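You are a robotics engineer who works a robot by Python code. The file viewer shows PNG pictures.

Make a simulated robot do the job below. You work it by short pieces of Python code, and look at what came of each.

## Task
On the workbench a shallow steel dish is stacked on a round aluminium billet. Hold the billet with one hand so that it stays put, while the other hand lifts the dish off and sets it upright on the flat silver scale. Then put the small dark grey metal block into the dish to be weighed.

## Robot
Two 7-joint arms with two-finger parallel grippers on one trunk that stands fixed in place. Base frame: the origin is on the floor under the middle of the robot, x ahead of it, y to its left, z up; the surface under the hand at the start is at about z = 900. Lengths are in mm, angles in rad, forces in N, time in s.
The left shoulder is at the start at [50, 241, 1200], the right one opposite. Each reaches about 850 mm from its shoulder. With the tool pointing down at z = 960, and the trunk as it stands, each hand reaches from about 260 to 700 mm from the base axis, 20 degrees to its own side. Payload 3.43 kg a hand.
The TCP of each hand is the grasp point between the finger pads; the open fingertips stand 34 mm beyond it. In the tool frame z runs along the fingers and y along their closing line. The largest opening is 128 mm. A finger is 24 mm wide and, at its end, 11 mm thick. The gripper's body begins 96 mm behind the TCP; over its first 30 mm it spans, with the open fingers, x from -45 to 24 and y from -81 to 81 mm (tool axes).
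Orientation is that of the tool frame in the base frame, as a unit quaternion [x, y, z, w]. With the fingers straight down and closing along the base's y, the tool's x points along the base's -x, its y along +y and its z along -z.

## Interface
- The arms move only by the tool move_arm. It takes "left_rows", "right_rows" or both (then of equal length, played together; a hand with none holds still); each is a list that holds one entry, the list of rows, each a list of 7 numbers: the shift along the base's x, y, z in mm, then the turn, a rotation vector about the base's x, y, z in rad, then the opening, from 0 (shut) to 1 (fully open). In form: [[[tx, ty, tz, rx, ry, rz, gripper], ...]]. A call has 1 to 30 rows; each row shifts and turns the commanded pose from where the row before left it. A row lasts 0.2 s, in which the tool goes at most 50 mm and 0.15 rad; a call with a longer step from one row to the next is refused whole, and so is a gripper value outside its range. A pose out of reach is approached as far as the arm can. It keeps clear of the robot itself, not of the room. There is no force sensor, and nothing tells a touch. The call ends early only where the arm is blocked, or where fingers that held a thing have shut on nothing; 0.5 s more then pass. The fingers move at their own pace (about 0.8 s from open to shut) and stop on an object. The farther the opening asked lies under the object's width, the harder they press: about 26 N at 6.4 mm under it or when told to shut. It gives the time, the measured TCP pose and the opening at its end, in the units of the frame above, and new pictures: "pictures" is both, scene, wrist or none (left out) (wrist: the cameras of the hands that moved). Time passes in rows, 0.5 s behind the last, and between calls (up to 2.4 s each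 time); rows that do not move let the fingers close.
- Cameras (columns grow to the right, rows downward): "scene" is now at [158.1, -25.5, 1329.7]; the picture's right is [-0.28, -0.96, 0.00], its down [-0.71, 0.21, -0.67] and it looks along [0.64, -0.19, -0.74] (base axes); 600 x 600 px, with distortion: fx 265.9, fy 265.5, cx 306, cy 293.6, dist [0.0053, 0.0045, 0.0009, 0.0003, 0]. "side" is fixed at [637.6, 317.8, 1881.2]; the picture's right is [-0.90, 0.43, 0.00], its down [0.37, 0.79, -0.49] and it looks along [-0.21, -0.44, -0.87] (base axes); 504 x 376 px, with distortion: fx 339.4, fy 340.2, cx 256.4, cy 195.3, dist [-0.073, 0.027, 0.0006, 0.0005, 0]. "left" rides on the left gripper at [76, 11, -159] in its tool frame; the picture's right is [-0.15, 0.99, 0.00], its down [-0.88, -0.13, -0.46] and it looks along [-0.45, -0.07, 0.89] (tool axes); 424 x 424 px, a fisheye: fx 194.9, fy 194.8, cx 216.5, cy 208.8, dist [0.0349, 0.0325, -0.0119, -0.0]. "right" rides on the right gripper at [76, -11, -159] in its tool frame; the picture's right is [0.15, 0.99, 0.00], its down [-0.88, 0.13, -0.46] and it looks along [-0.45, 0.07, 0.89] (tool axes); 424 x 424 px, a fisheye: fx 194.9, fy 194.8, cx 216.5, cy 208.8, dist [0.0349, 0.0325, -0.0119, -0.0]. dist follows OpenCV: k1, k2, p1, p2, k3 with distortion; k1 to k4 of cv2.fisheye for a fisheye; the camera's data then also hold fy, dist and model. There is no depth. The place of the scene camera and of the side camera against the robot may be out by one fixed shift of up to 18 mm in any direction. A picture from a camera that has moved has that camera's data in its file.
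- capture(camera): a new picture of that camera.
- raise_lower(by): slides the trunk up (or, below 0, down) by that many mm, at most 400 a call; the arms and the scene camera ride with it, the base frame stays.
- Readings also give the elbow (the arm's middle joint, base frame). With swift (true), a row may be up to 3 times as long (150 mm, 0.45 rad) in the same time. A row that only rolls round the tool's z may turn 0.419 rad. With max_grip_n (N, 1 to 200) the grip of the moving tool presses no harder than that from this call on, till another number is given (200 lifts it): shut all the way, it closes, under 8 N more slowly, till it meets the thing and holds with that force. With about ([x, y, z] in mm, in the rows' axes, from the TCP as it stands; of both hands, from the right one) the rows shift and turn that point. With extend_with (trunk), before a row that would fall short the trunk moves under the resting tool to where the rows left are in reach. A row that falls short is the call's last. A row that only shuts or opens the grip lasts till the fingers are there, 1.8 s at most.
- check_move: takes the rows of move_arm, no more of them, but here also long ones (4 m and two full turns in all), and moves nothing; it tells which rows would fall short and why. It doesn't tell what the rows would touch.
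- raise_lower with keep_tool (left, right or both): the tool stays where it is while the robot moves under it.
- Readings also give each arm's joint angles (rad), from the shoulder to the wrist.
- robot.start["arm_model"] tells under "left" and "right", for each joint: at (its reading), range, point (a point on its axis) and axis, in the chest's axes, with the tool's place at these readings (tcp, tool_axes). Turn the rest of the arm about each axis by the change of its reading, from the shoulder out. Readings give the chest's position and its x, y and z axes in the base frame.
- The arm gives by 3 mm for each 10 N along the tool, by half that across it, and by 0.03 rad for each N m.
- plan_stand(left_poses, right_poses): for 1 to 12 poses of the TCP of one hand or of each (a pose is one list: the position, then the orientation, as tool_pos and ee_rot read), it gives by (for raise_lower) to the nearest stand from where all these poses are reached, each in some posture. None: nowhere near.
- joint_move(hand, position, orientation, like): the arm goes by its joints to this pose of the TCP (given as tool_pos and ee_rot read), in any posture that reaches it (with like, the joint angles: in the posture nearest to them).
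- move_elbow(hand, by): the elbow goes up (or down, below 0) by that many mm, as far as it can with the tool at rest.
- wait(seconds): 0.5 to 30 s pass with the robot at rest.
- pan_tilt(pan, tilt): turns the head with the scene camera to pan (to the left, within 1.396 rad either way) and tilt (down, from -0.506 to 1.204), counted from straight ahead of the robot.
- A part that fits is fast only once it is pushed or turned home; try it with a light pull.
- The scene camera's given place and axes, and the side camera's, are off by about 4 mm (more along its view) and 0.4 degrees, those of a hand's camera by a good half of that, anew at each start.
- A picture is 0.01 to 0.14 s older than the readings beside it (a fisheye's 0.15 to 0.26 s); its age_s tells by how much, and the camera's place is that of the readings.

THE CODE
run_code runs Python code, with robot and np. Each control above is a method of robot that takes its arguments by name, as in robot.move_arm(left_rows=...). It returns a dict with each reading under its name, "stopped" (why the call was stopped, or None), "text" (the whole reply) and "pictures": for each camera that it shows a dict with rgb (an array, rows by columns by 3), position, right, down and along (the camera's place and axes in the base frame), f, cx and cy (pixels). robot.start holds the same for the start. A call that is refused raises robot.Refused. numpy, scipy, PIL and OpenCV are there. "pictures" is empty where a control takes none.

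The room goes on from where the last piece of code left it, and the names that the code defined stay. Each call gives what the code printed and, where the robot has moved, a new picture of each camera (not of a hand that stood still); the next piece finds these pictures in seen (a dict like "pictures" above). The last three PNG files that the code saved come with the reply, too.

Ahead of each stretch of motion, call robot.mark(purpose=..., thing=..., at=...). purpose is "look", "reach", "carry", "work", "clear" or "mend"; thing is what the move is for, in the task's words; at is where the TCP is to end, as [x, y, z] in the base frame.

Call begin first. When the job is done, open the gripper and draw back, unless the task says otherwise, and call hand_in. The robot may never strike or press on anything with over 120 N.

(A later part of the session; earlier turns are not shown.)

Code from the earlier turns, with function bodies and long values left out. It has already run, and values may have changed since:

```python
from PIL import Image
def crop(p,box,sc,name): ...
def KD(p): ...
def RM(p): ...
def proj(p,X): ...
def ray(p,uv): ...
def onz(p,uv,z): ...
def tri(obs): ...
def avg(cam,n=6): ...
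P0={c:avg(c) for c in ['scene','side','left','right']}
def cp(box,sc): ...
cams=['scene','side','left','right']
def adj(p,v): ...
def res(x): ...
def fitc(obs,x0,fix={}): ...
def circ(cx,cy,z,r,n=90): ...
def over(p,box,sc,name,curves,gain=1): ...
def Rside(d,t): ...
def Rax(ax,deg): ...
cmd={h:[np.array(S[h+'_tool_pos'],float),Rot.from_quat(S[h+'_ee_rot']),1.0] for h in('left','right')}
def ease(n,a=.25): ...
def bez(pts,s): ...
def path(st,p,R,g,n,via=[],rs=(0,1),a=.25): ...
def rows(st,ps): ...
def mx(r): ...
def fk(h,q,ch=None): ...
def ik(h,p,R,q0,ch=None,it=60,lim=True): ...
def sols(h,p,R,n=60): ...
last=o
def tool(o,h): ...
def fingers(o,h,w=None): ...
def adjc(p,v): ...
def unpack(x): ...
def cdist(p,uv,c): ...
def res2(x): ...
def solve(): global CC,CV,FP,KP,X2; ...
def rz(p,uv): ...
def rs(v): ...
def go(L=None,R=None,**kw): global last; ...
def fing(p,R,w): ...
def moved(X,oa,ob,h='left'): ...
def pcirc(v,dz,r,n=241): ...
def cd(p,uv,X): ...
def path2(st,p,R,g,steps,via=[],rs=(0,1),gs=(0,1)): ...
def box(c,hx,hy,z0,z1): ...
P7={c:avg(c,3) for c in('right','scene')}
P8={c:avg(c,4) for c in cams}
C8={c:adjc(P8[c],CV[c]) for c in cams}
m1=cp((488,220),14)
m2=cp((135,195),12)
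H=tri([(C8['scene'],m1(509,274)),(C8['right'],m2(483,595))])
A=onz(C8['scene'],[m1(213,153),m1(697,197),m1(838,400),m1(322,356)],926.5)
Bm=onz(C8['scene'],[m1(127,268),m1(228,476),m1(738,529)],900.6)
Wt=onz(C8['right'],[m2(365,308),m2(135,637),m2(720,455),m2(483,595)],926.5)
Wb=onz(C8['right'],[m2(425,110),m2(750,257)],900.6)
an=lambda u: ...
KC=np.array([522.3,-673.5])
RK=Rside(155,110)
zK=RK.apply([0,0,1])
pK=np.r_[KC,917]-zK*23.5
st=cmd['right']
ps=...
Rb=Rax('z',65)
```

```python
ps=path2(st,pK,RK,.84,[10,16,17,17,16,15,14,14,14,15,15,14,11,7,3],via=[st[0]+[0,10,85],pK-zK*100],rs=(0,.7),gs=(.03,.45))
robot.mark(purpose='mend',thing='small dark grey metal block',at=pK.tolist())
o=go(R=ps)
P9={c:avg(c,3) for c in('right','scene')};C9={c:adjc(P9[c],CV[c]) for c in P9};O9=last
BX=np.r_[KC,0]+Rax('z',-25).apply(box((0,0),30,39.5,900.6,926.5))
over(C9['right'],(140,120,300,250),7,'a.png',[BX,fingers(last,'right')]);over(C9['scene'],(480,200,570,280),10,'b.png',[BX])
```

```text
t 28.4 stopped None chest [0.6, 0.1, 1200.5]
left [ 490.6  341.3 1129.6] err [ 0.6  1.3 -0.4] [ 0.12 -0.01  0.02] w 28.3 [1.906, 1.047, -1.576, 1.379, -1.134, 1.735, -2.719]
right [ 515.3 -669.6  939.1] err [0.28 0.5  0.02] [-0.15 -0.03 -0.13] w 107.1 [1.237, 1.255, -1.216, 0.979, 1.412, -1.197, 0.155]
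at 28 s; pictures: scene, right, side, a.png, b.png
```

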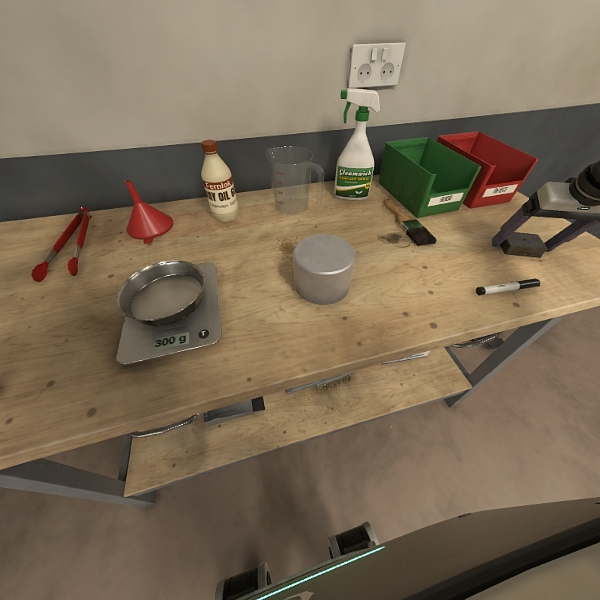

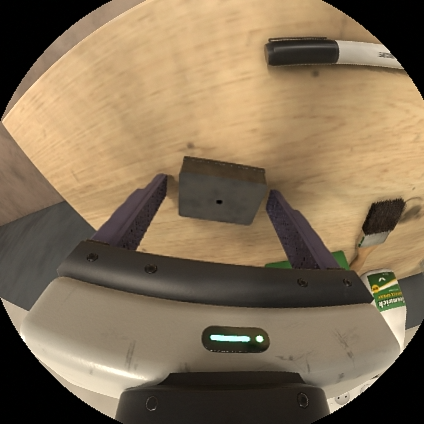

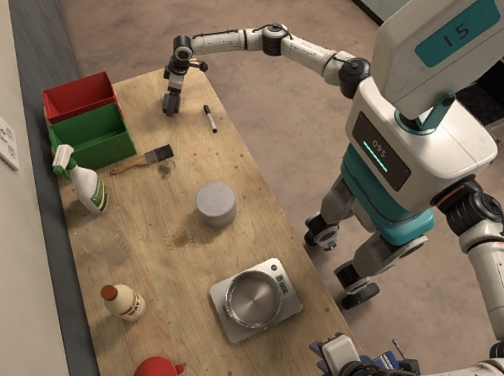

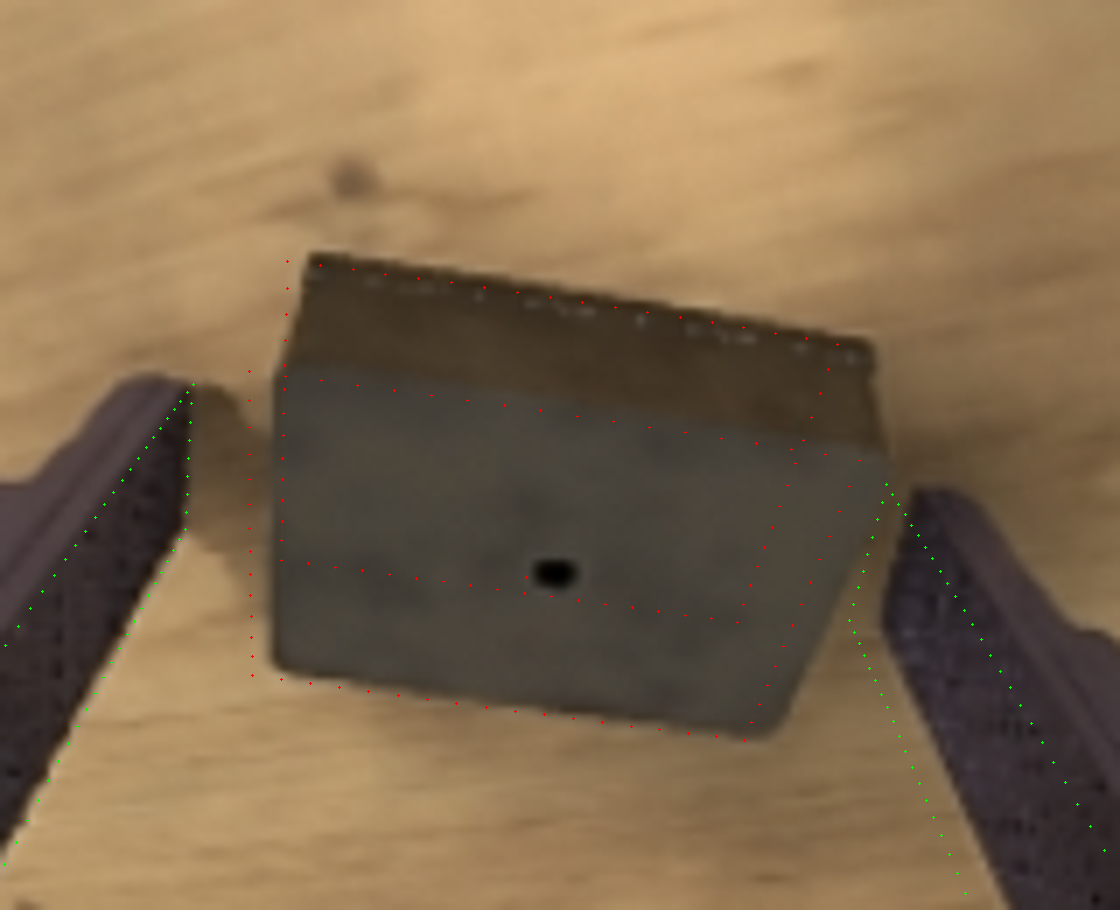

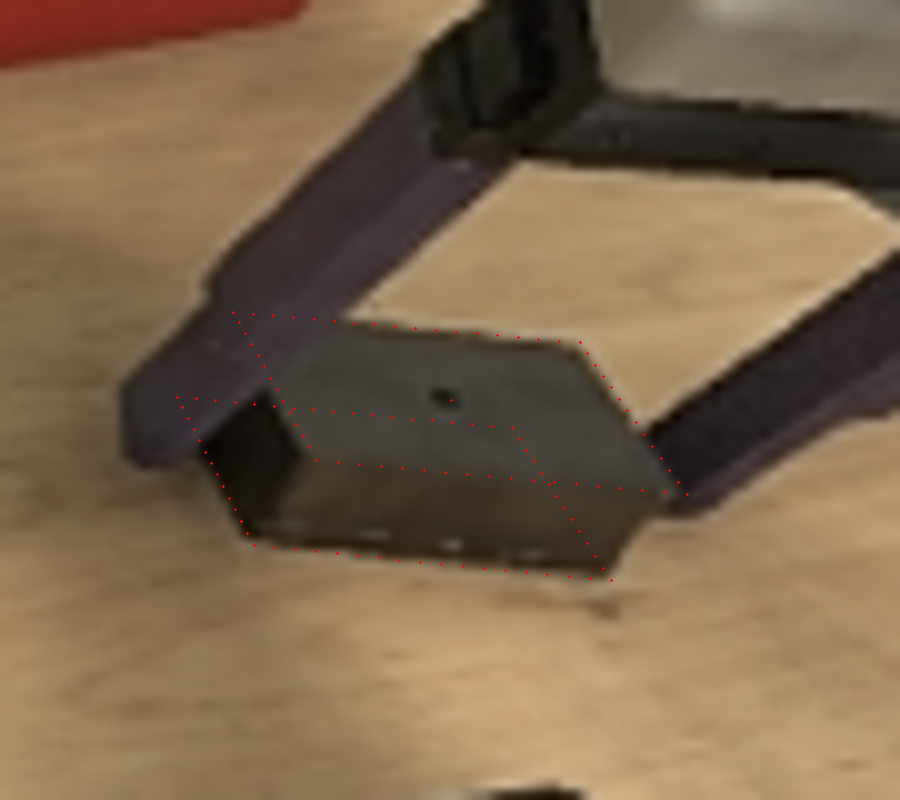

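```python
o=go(R=[[pK,RK,0.]])
P10={c:avg(c,3) for c in('right','scene')};C10={c:adjc(P10[c],CV[c]) for c in P10};O10=last
over(C10['right'],(140,120,300,250),7,'a.png',[BX,fingers(last,'right')])
DS=np.array([552.5,139.])
RE=Rside(210,110);pE=np.r_[DS,917+30.3]-RE.apply([0,0,23.5]);print(pE)
ps1=path2(cmd['right'],pK+[-2,2,50],RK,0,[4,10,15,14,7])
ps=path2(ps1[-1],pE+[0,0,55],RE,0,[8,18,28,36]+[43]*17+[38,32,25,18,11,5],via=[pK+[-20,20,160],[470,-250,1090],pE+[0,0,140]],rs=(.08,.9))
print(mx(rows(ps1[-1],ps)),np.array([p[0] for p in ps]))
print(robot.check_move(right_rows=[rows(cmd['right'],ps1[-1:]+ps+[[pE,RE,0]])])['text'])
```

```text
t 29.7 stopped None chest [0.5, 0.3, 1200.5]
left [ 490.6  341.5 1129.5] err [ 0.6  1.5 -0.5] [ 0.12 -0.01  0.02] w 28.3 [1.906, 1.047, -1.576, 1.379, -1.134, 1.735, -2.719]
right [ 515.5 -670.   939.6] err [0.48 0.1  0.52] [ 0.13 -0.21  0.04] w 79.9 [1.237, 1.253, -1.215, 0.977, 1.414, -1.197, 0.154]
[545.54 134.98 969.38]
(np.float64(38.65328986994262), np.float64(0.052987210281984595)) [[ 511.85 -666.36  995.95]
 [ 509.27 -658.61 1009.83]
 [ 505.85 -639.97 1026.23]
 [ 502.6  -611.3  1040.76]
 [ 499.92 -574.68 1052.77]
 [ 498.19 -537.06 1061.48]
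 [ 497.18 -499.   1068.1 ]
 [ 496.79 -460.7  1073.28]
 [ 496.91 -422.26 1077.38]
 [ 497.52 -383.75 1080.62]
 [ 498.57 -345.2  1083.14]
 [ 500.03 -306.62 1085.05]
 [ 501.88 -268.03 1086.39]
 [ 504.12 -229.45 1087.21]
 [ 506.74 -190.89 1087.49]
 [ 509.73 -152.35 1087.23]
 [ 513.1  -113.86 1086.37]
 [ 516.85  -75.42 1084.82]
 [ 520.98  -37.06 1082.42]
 [ 525.51    1.17 1078.93]
 [ 530.46   39.16 1073.84]
 [ 535.19   72.33 1067.25]
 [ 539.4    99.53 1058.96]
 [ 542.71  119.34 1048.97]
 [ 544.75  130.82 1037.9 ]
 [ 545.46  134.56 1028.85]
 [ 545.54  134.98 1024.38]]
every row is in reach
at 30 s; pictures: scene, right, side, a.png
```

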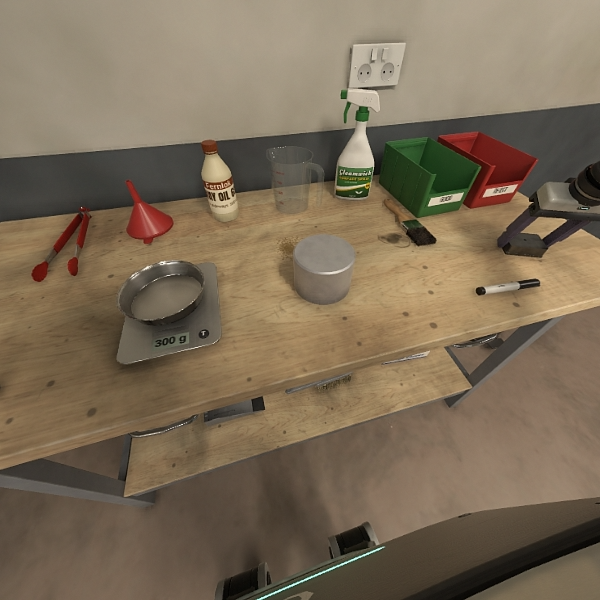

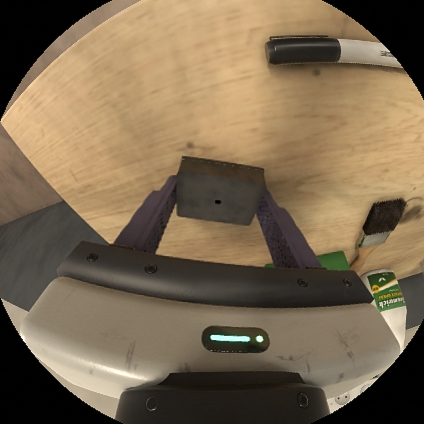

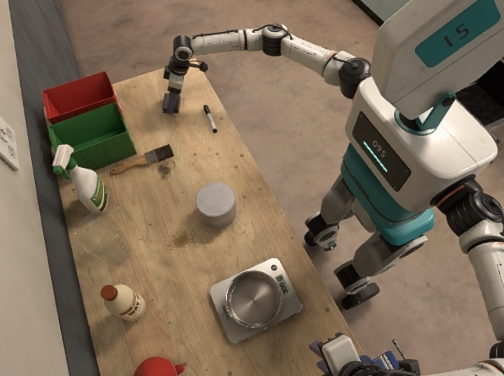

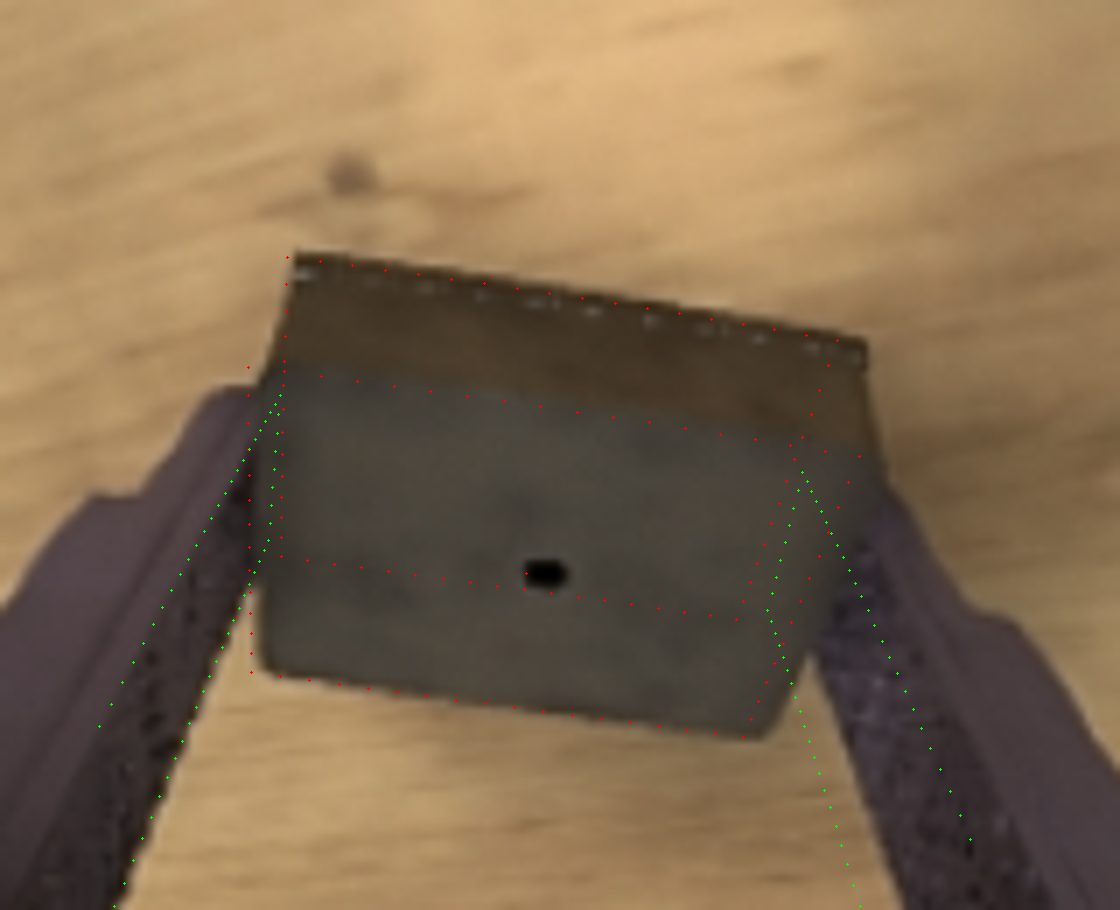

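```python
def hole(p):
    g=np.asarray(p['rgb'],float).mean(2)[190:214,205:230];from scipy.ndimage import gaussian_filter
    g=gaussian_filter(g,1.2);w=np.maximum(0,(g.min()+np.median(g))/2-g);yy,xx=np.mgrid[190:214,205:230];return np.array([(w*xx).sum(),(w*yy).sum()])/w.sum()
h0=hole(P10['right'])
robot.mark(purpose='carry',thing='small dark grey metal block',at=pE.tolist())
o=go(R=ps1,pictures='wrist');h1_=hole(o['pictures']['right']);print(h0,h1_)
if o['stopped'] is None and o['right_gripper_width']>75 and np.linalg.norm(h1_-h0)<2.5:
    o=go(R=ps)
P11={c:avg(c,3) for c in cams};C11={c:adjc(P11[c],CV[c]) for c in cams};O11=last;print(hole(P11['right']))
BXg=BX+np.r_[np.cos(np.radians(65)),np.sin(np.radians(65)),0]*2.2
cur=[circ(*DS,958.3,75.3),circ(*DS,930.7,62.8),moved(BXg,O10,O11,'right')]
over(C11['right'],(125,85,305,250),6,'a.png',cur);over(C11['left'],(80,115,220,235),8,'b.png',cur);over(C11['scene'],(90,215,240,375),7,'c.png',cur)
```

```text
t 31.8 stopped None chest [0.8, -0.1, 1200.6]
left [ 491.1  340.5 1129.7] err [ 1.1  0.5 -0.3] [ 0.24 -0.01  0.02] w 28.3 [1.906, 1.047, -1.576, 1.379, -1.134, 1.735, -2.719]
right [ 511.9 -670.4  990.3] err [-1.12 -2.3   1.22] [0.19 0.03 0.06] w 79.9 [1.333, 1.272, -1.169, 1.007, 1.367, -1.335, 0.152]
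[217.47 201.5 ] [217.46 201.51]
t 38.0 stopped None chest [1.4, 0.8, 1201.2]
left [ 490.   340.6 1127.6] err [ 0.   0.6 -2.4] [0.01 0.1  0.  ] w 28.3 [1.929, 1.047, -1.613, 1.381, -1.121, 1.723, -2.724]
right [ 545.2  135.4 1023.4] err [-0.34  0.42 -0.98] [-0.01  0.21 -0.22] w 79.9 [1.552, -0.147, -1.381, 1.082, 1.243, -1.463, 0.691]
[217.49 201.51]
at 38 s; pictures: scene, right, side, a.png, b.png, c.png
```

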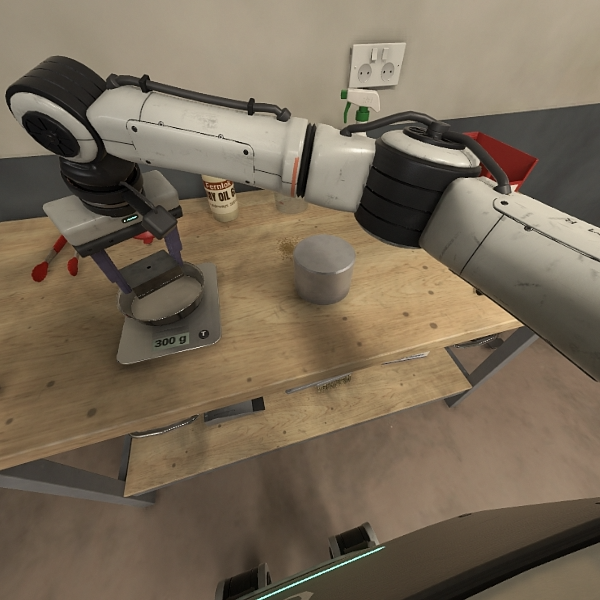

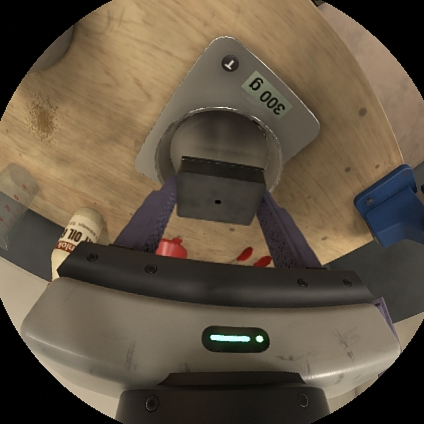

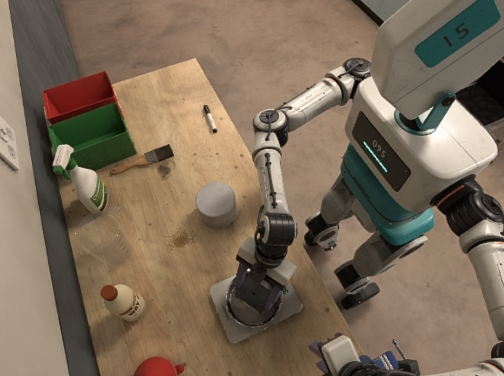

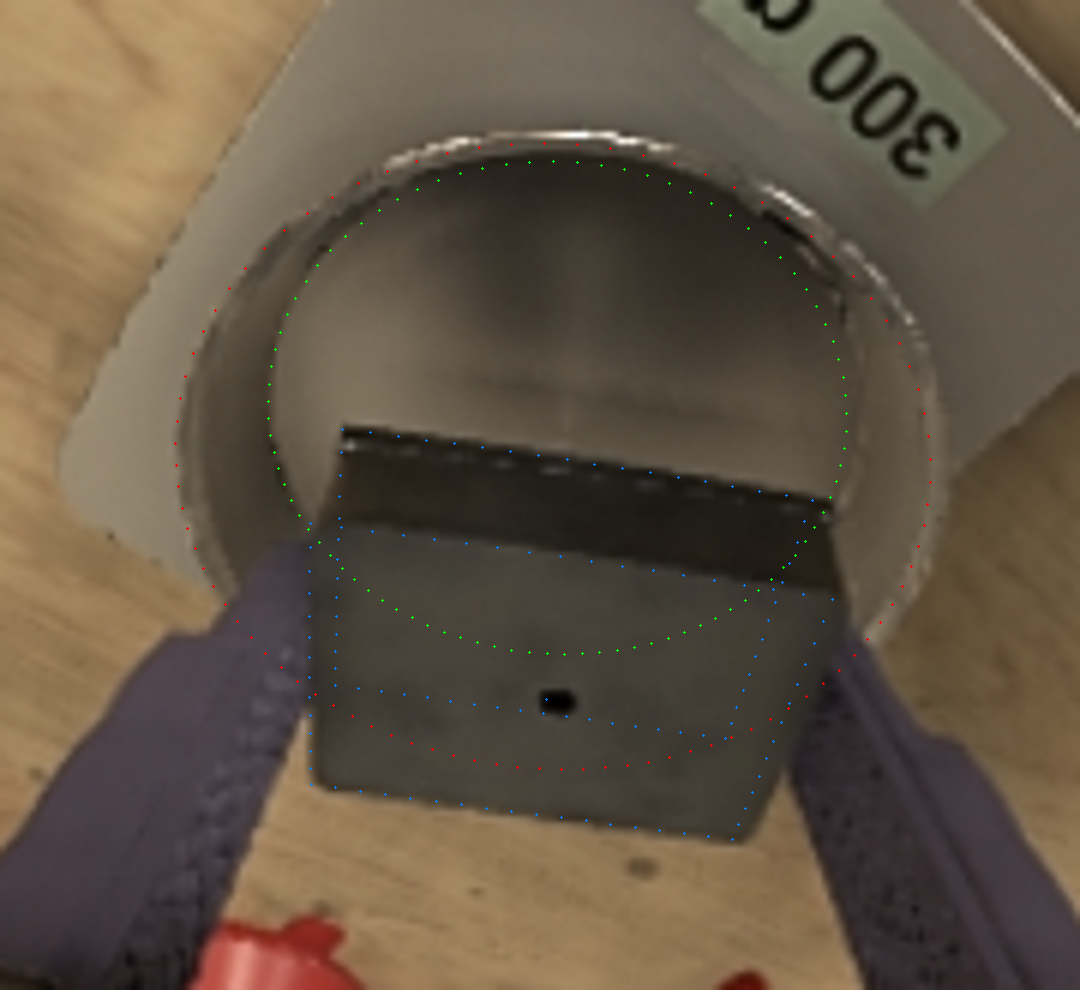

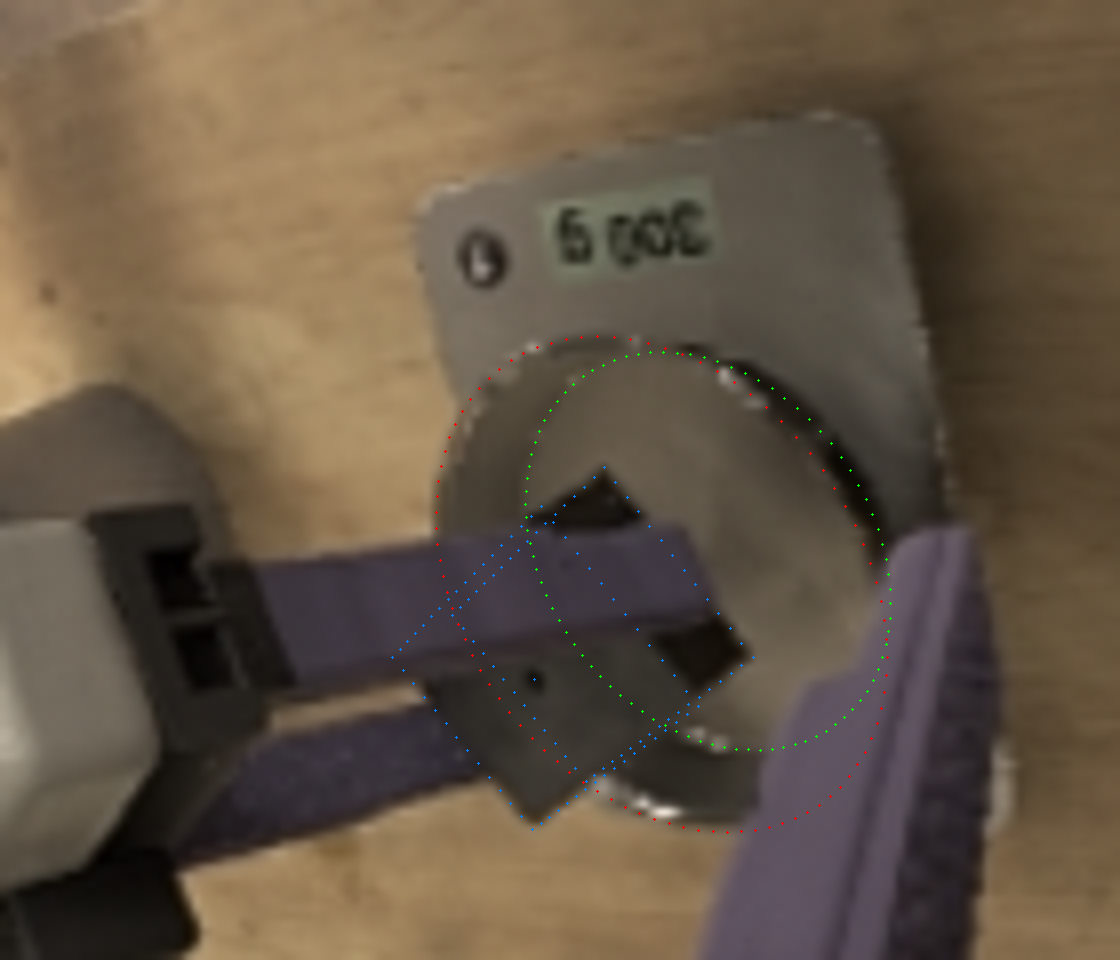

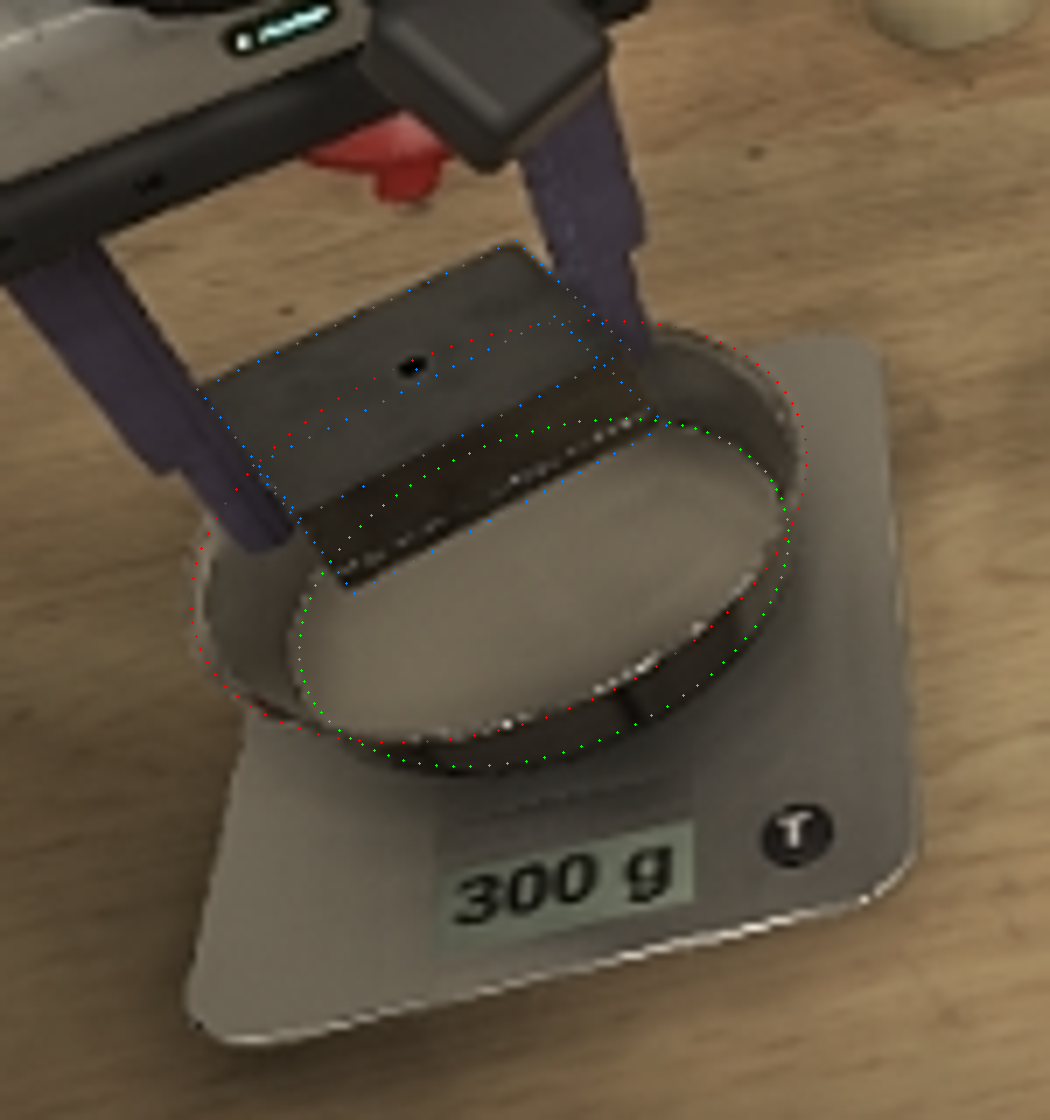

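```python
cb=moved(BXg[-1:]-[0,0,25.9],O10,O11,'right')[0];print(cb)
pE=cmd['right'][0]+np.array([551.,139.5,930.2])-cb;print(pE)
robot.mark(purpose='carry',thing='small dark grey metal block',at=pE.tolist())
o=go(R=path2(cmd['right'],pE,RE,0,[6,13,14,10,6,3,1.5]))
P12={c:avg(c,3) for c in cams};C12={c:adjc(P12[c],CV[c]) for c in cams};O12=last;print(hole(P12['right']))
cur=[circ(551,139.5,958.3,75.3),circ(551,139.5,930.7,62.8)]
over(C12['right'],(115,95,325,265),5,'a.png',cur,1.3);over(C12['scene'],(90,215,240,375),7,'c.png',cur,1.4)
```

```text
[550.74 140.67 984.35]
[545.8  133.82 970.23]
t 39.7 stopped None chest [1.3, 0.8, 1201.3]
left [ 490.   340.5 1127.7] err [ 0.   0.5 -2.3] [0.01 0.1  0.  ] w 28.3 [1.929, 1.047, -1.613, 1.381, -1.121, 1.723, -2.724]
right [544.2 132.9 970.4] err [-1.6  -0.92  0.17] [0.09 0.11 0.04] w 79.9 [1.457, -0.126, -1.429, 1.115, 1.175, -1.393, 0.714]
[217.49 201.5 ]
at 40 s; pictures: scene, right, side, a.png, c.png
```

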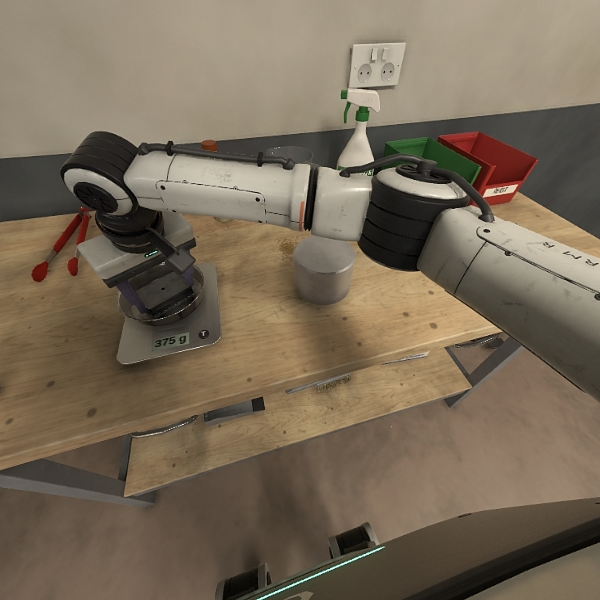

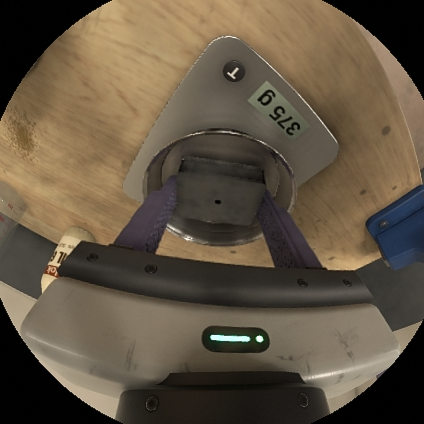

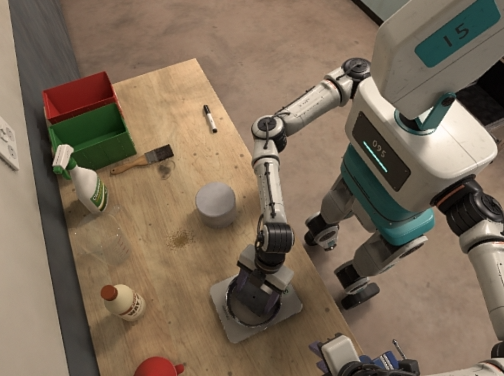

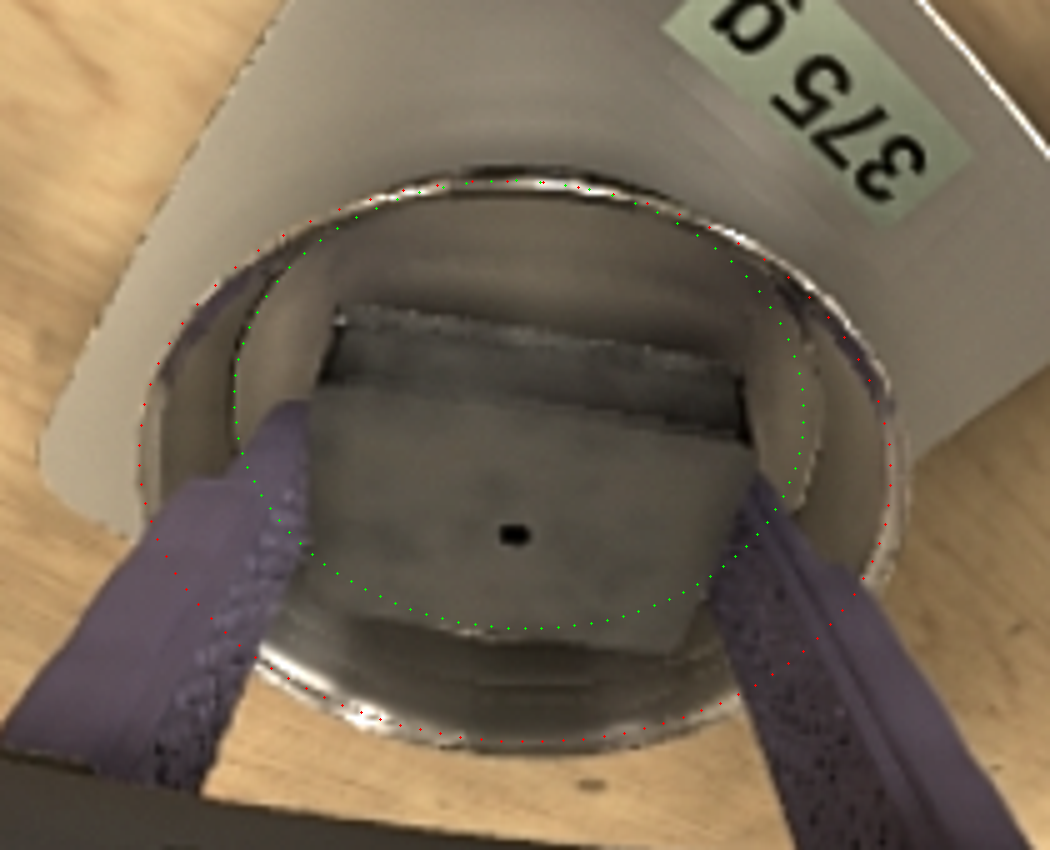

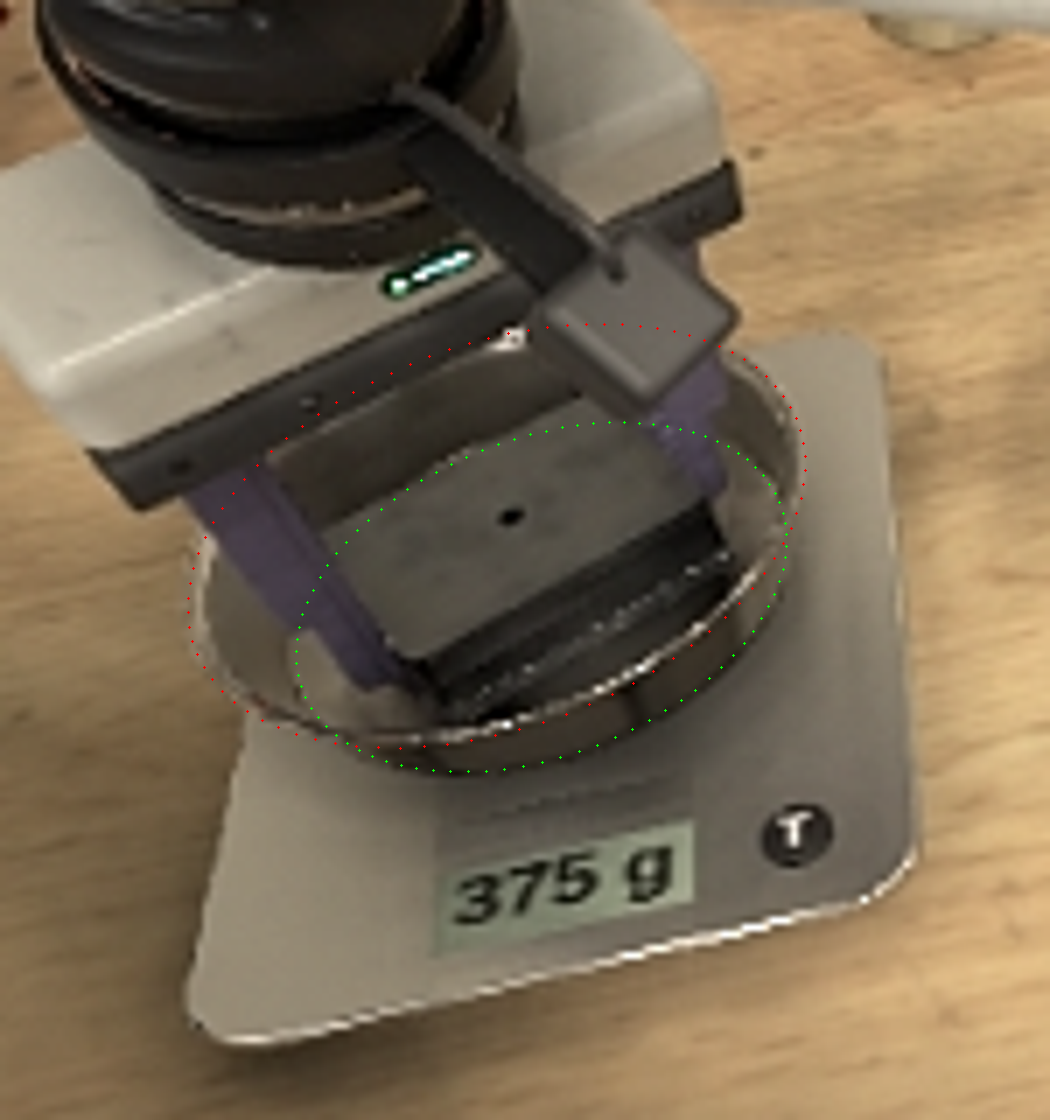

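```python
pF=np.array([490.,-10.,1120.])
robot.mark(purpose='clear',thing='small dark grey metal block',at=pF.tolist())
o=go(R=[[pE,RE,.69]])
if o['right_gripper_width']>84:
    o=go(R=path2(cmd['right'],pF,RE,1.,[6,13,20,27,33,36,36,32,24,15,7],via=[pE+[0,0,90],pE+[-8,-5,150]],gs=(.35,.9)))
P13={c:avg(c,3) for c in cams};C13={c:adjc(P13[c],CV[c]) for c in cams}
crop(P13['left'],(110,110,230,235),8,'a.png');crop(P13['side'],(190,240,320,355),8,'b.png')
Image.fromarray(np.hstack([P0['side']['rgb'][50:376,30:330],P13['side']['rgb'][50:376,30:330]])).resize((1500,815),Image.BICUBIC).save('c.png')
```

```text
t 40.9 stopped None chest [0.4, 0.5, 1200.8]
left [ 492.2  340.2 1130. ] err [2.2 0.2 0. ] [0.01 0.1  0.  ] w 28.3 [1.929, 1.047, -1.613, 1.381, -1.121, 1.723, -2.724]
right [544.3 132.8 970.3] err [-1.5  -1.02  0.07] [0.09 0.11 0.04] w 88.0 [1.456, -0.127, -1.429, 1.11, 1.175, -1.391, 0.71]
t 44.0 stopped None chest [0.4, 0.5, 1200.6]
left [ 492.2  340.2 1130.1] err [2.2 0.2 0.1] [0.01 0.1  0.  ] w 28.3 [1.915, 1.047, -1.592, 1.381, -1.129, 1.73, -2.721]
right [ 488.2  -10.6 1121.2] err [-1.8 -0.6  1.2] [ 0.25  0.03 -0.05] w 127.9 [1.649, 0.326, -1.215, 1.677, 1.426, -1.702, 0.799]
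at 44 s; pictures: scene, right, side, a.png, b.png, c.png
```

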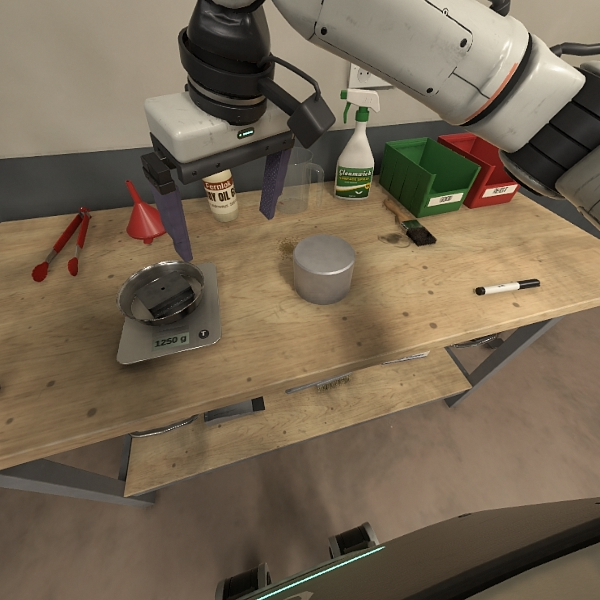

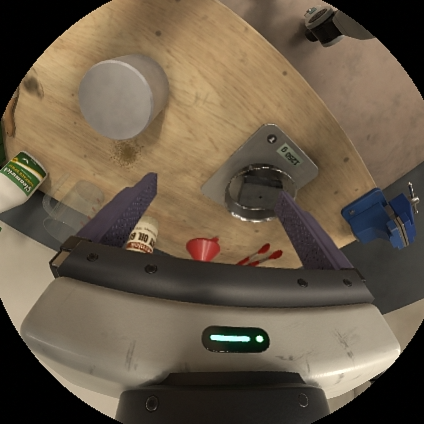

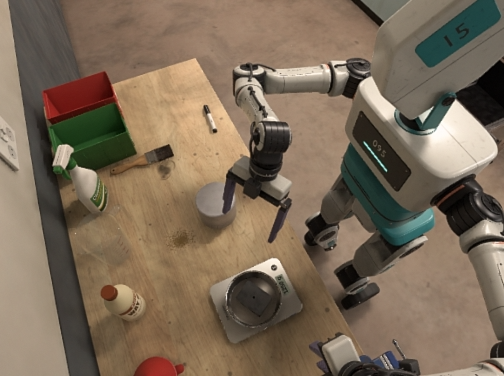

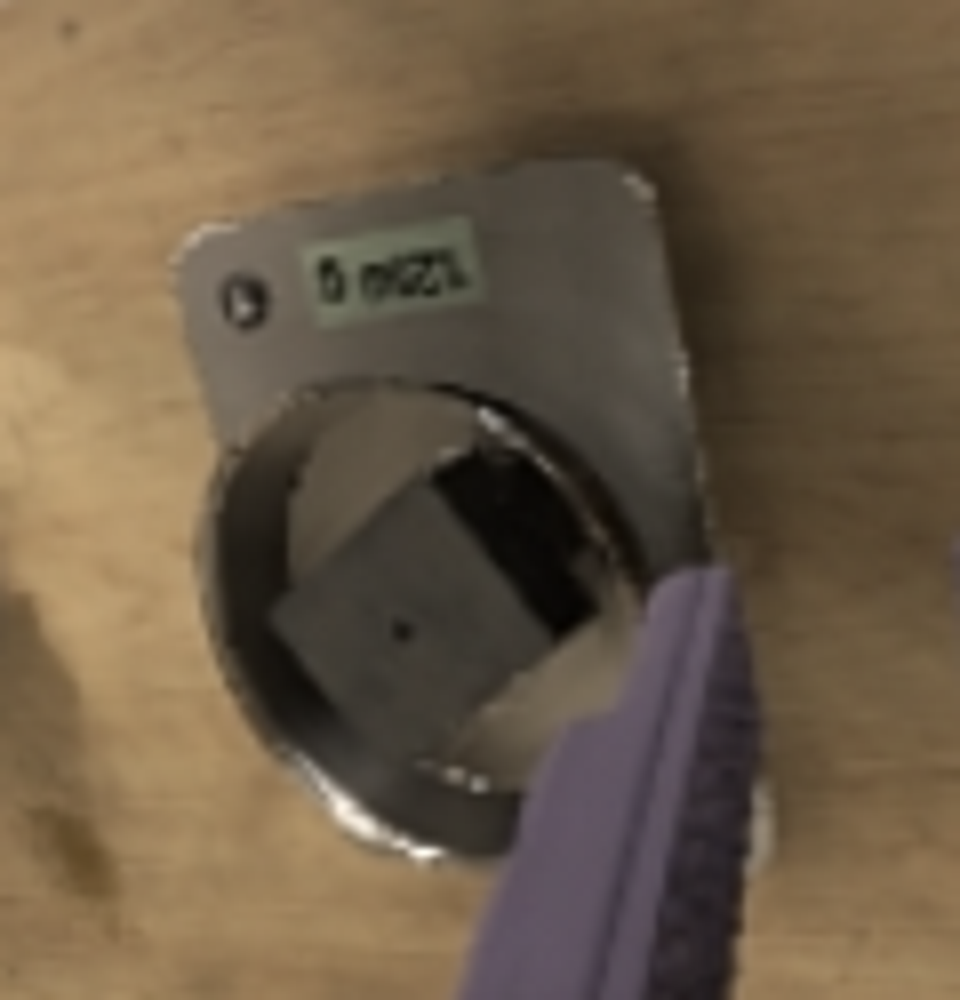

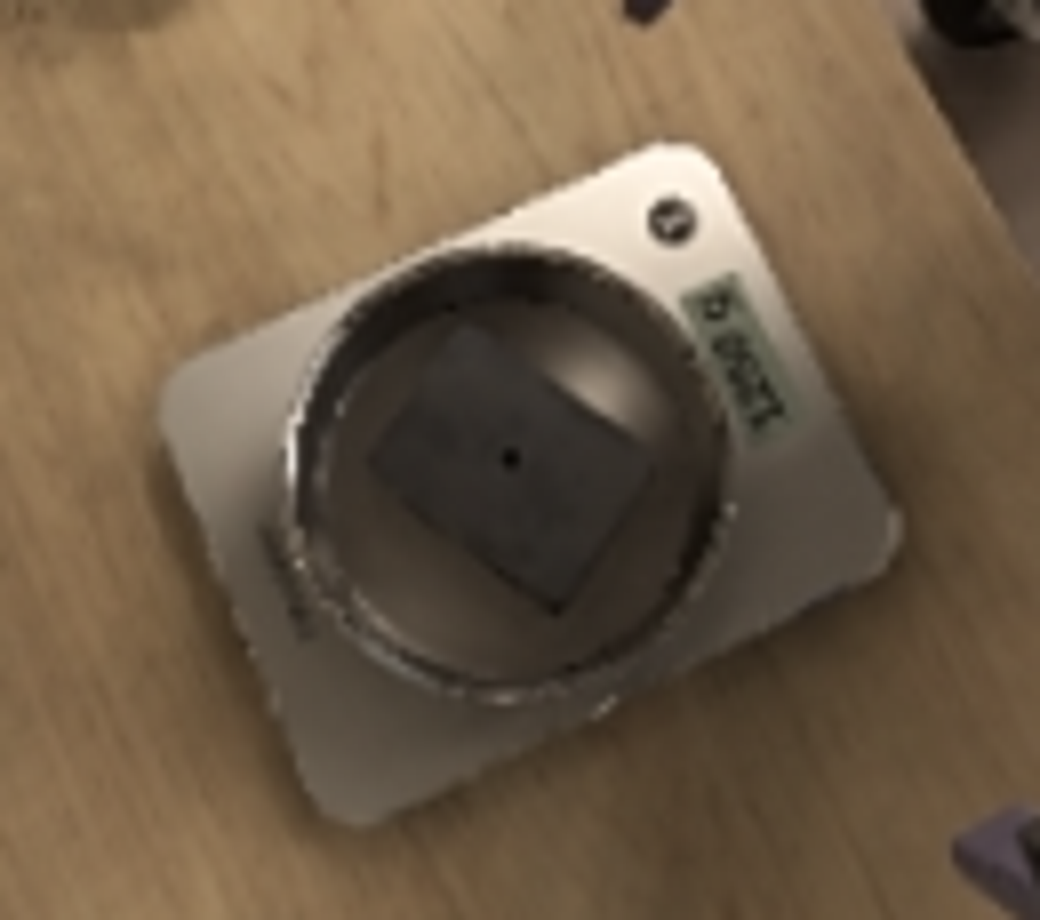

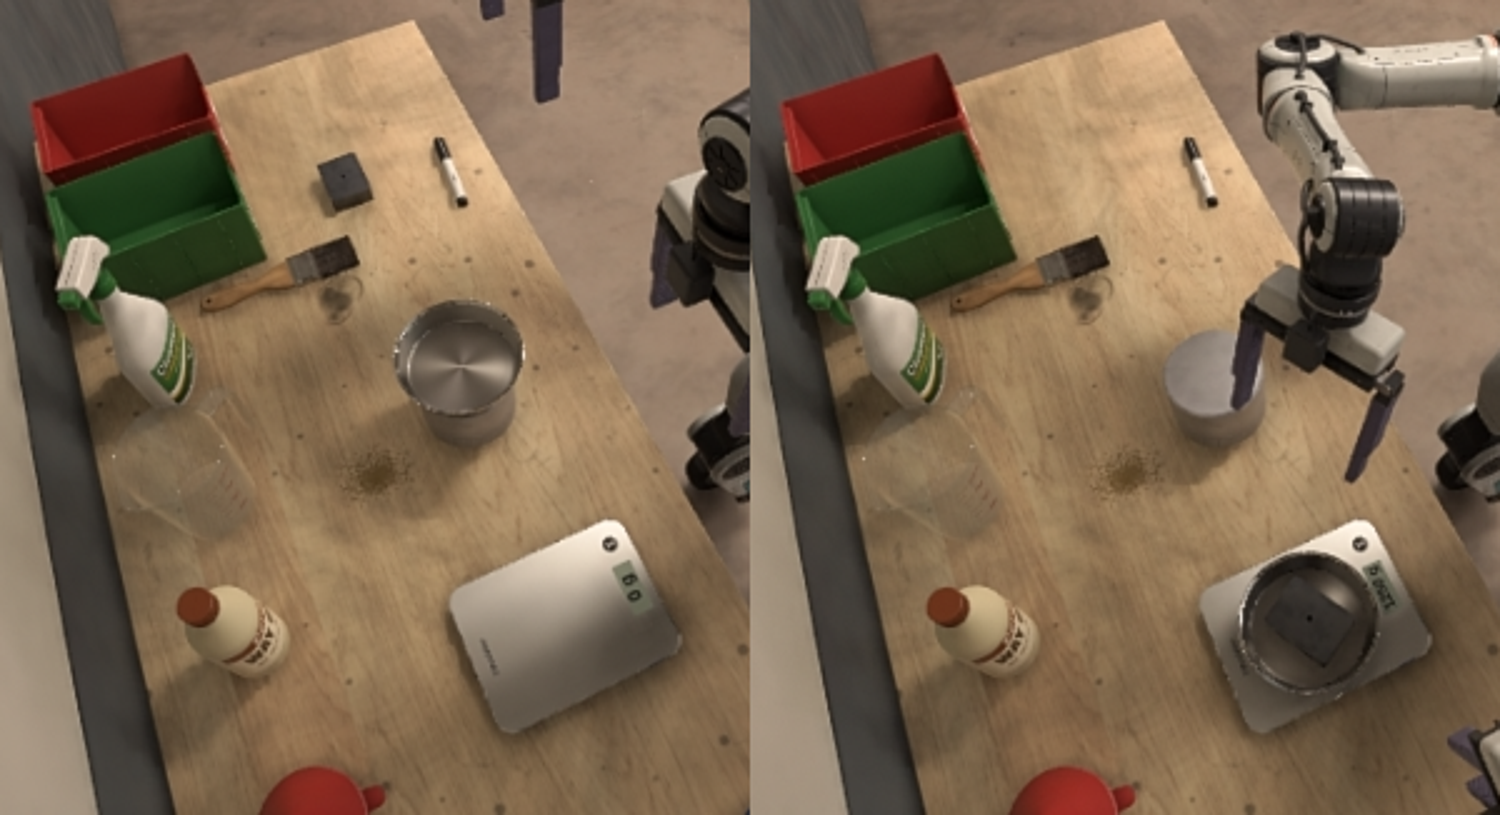

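Request:
hand_in()

```text
Handed in.
```

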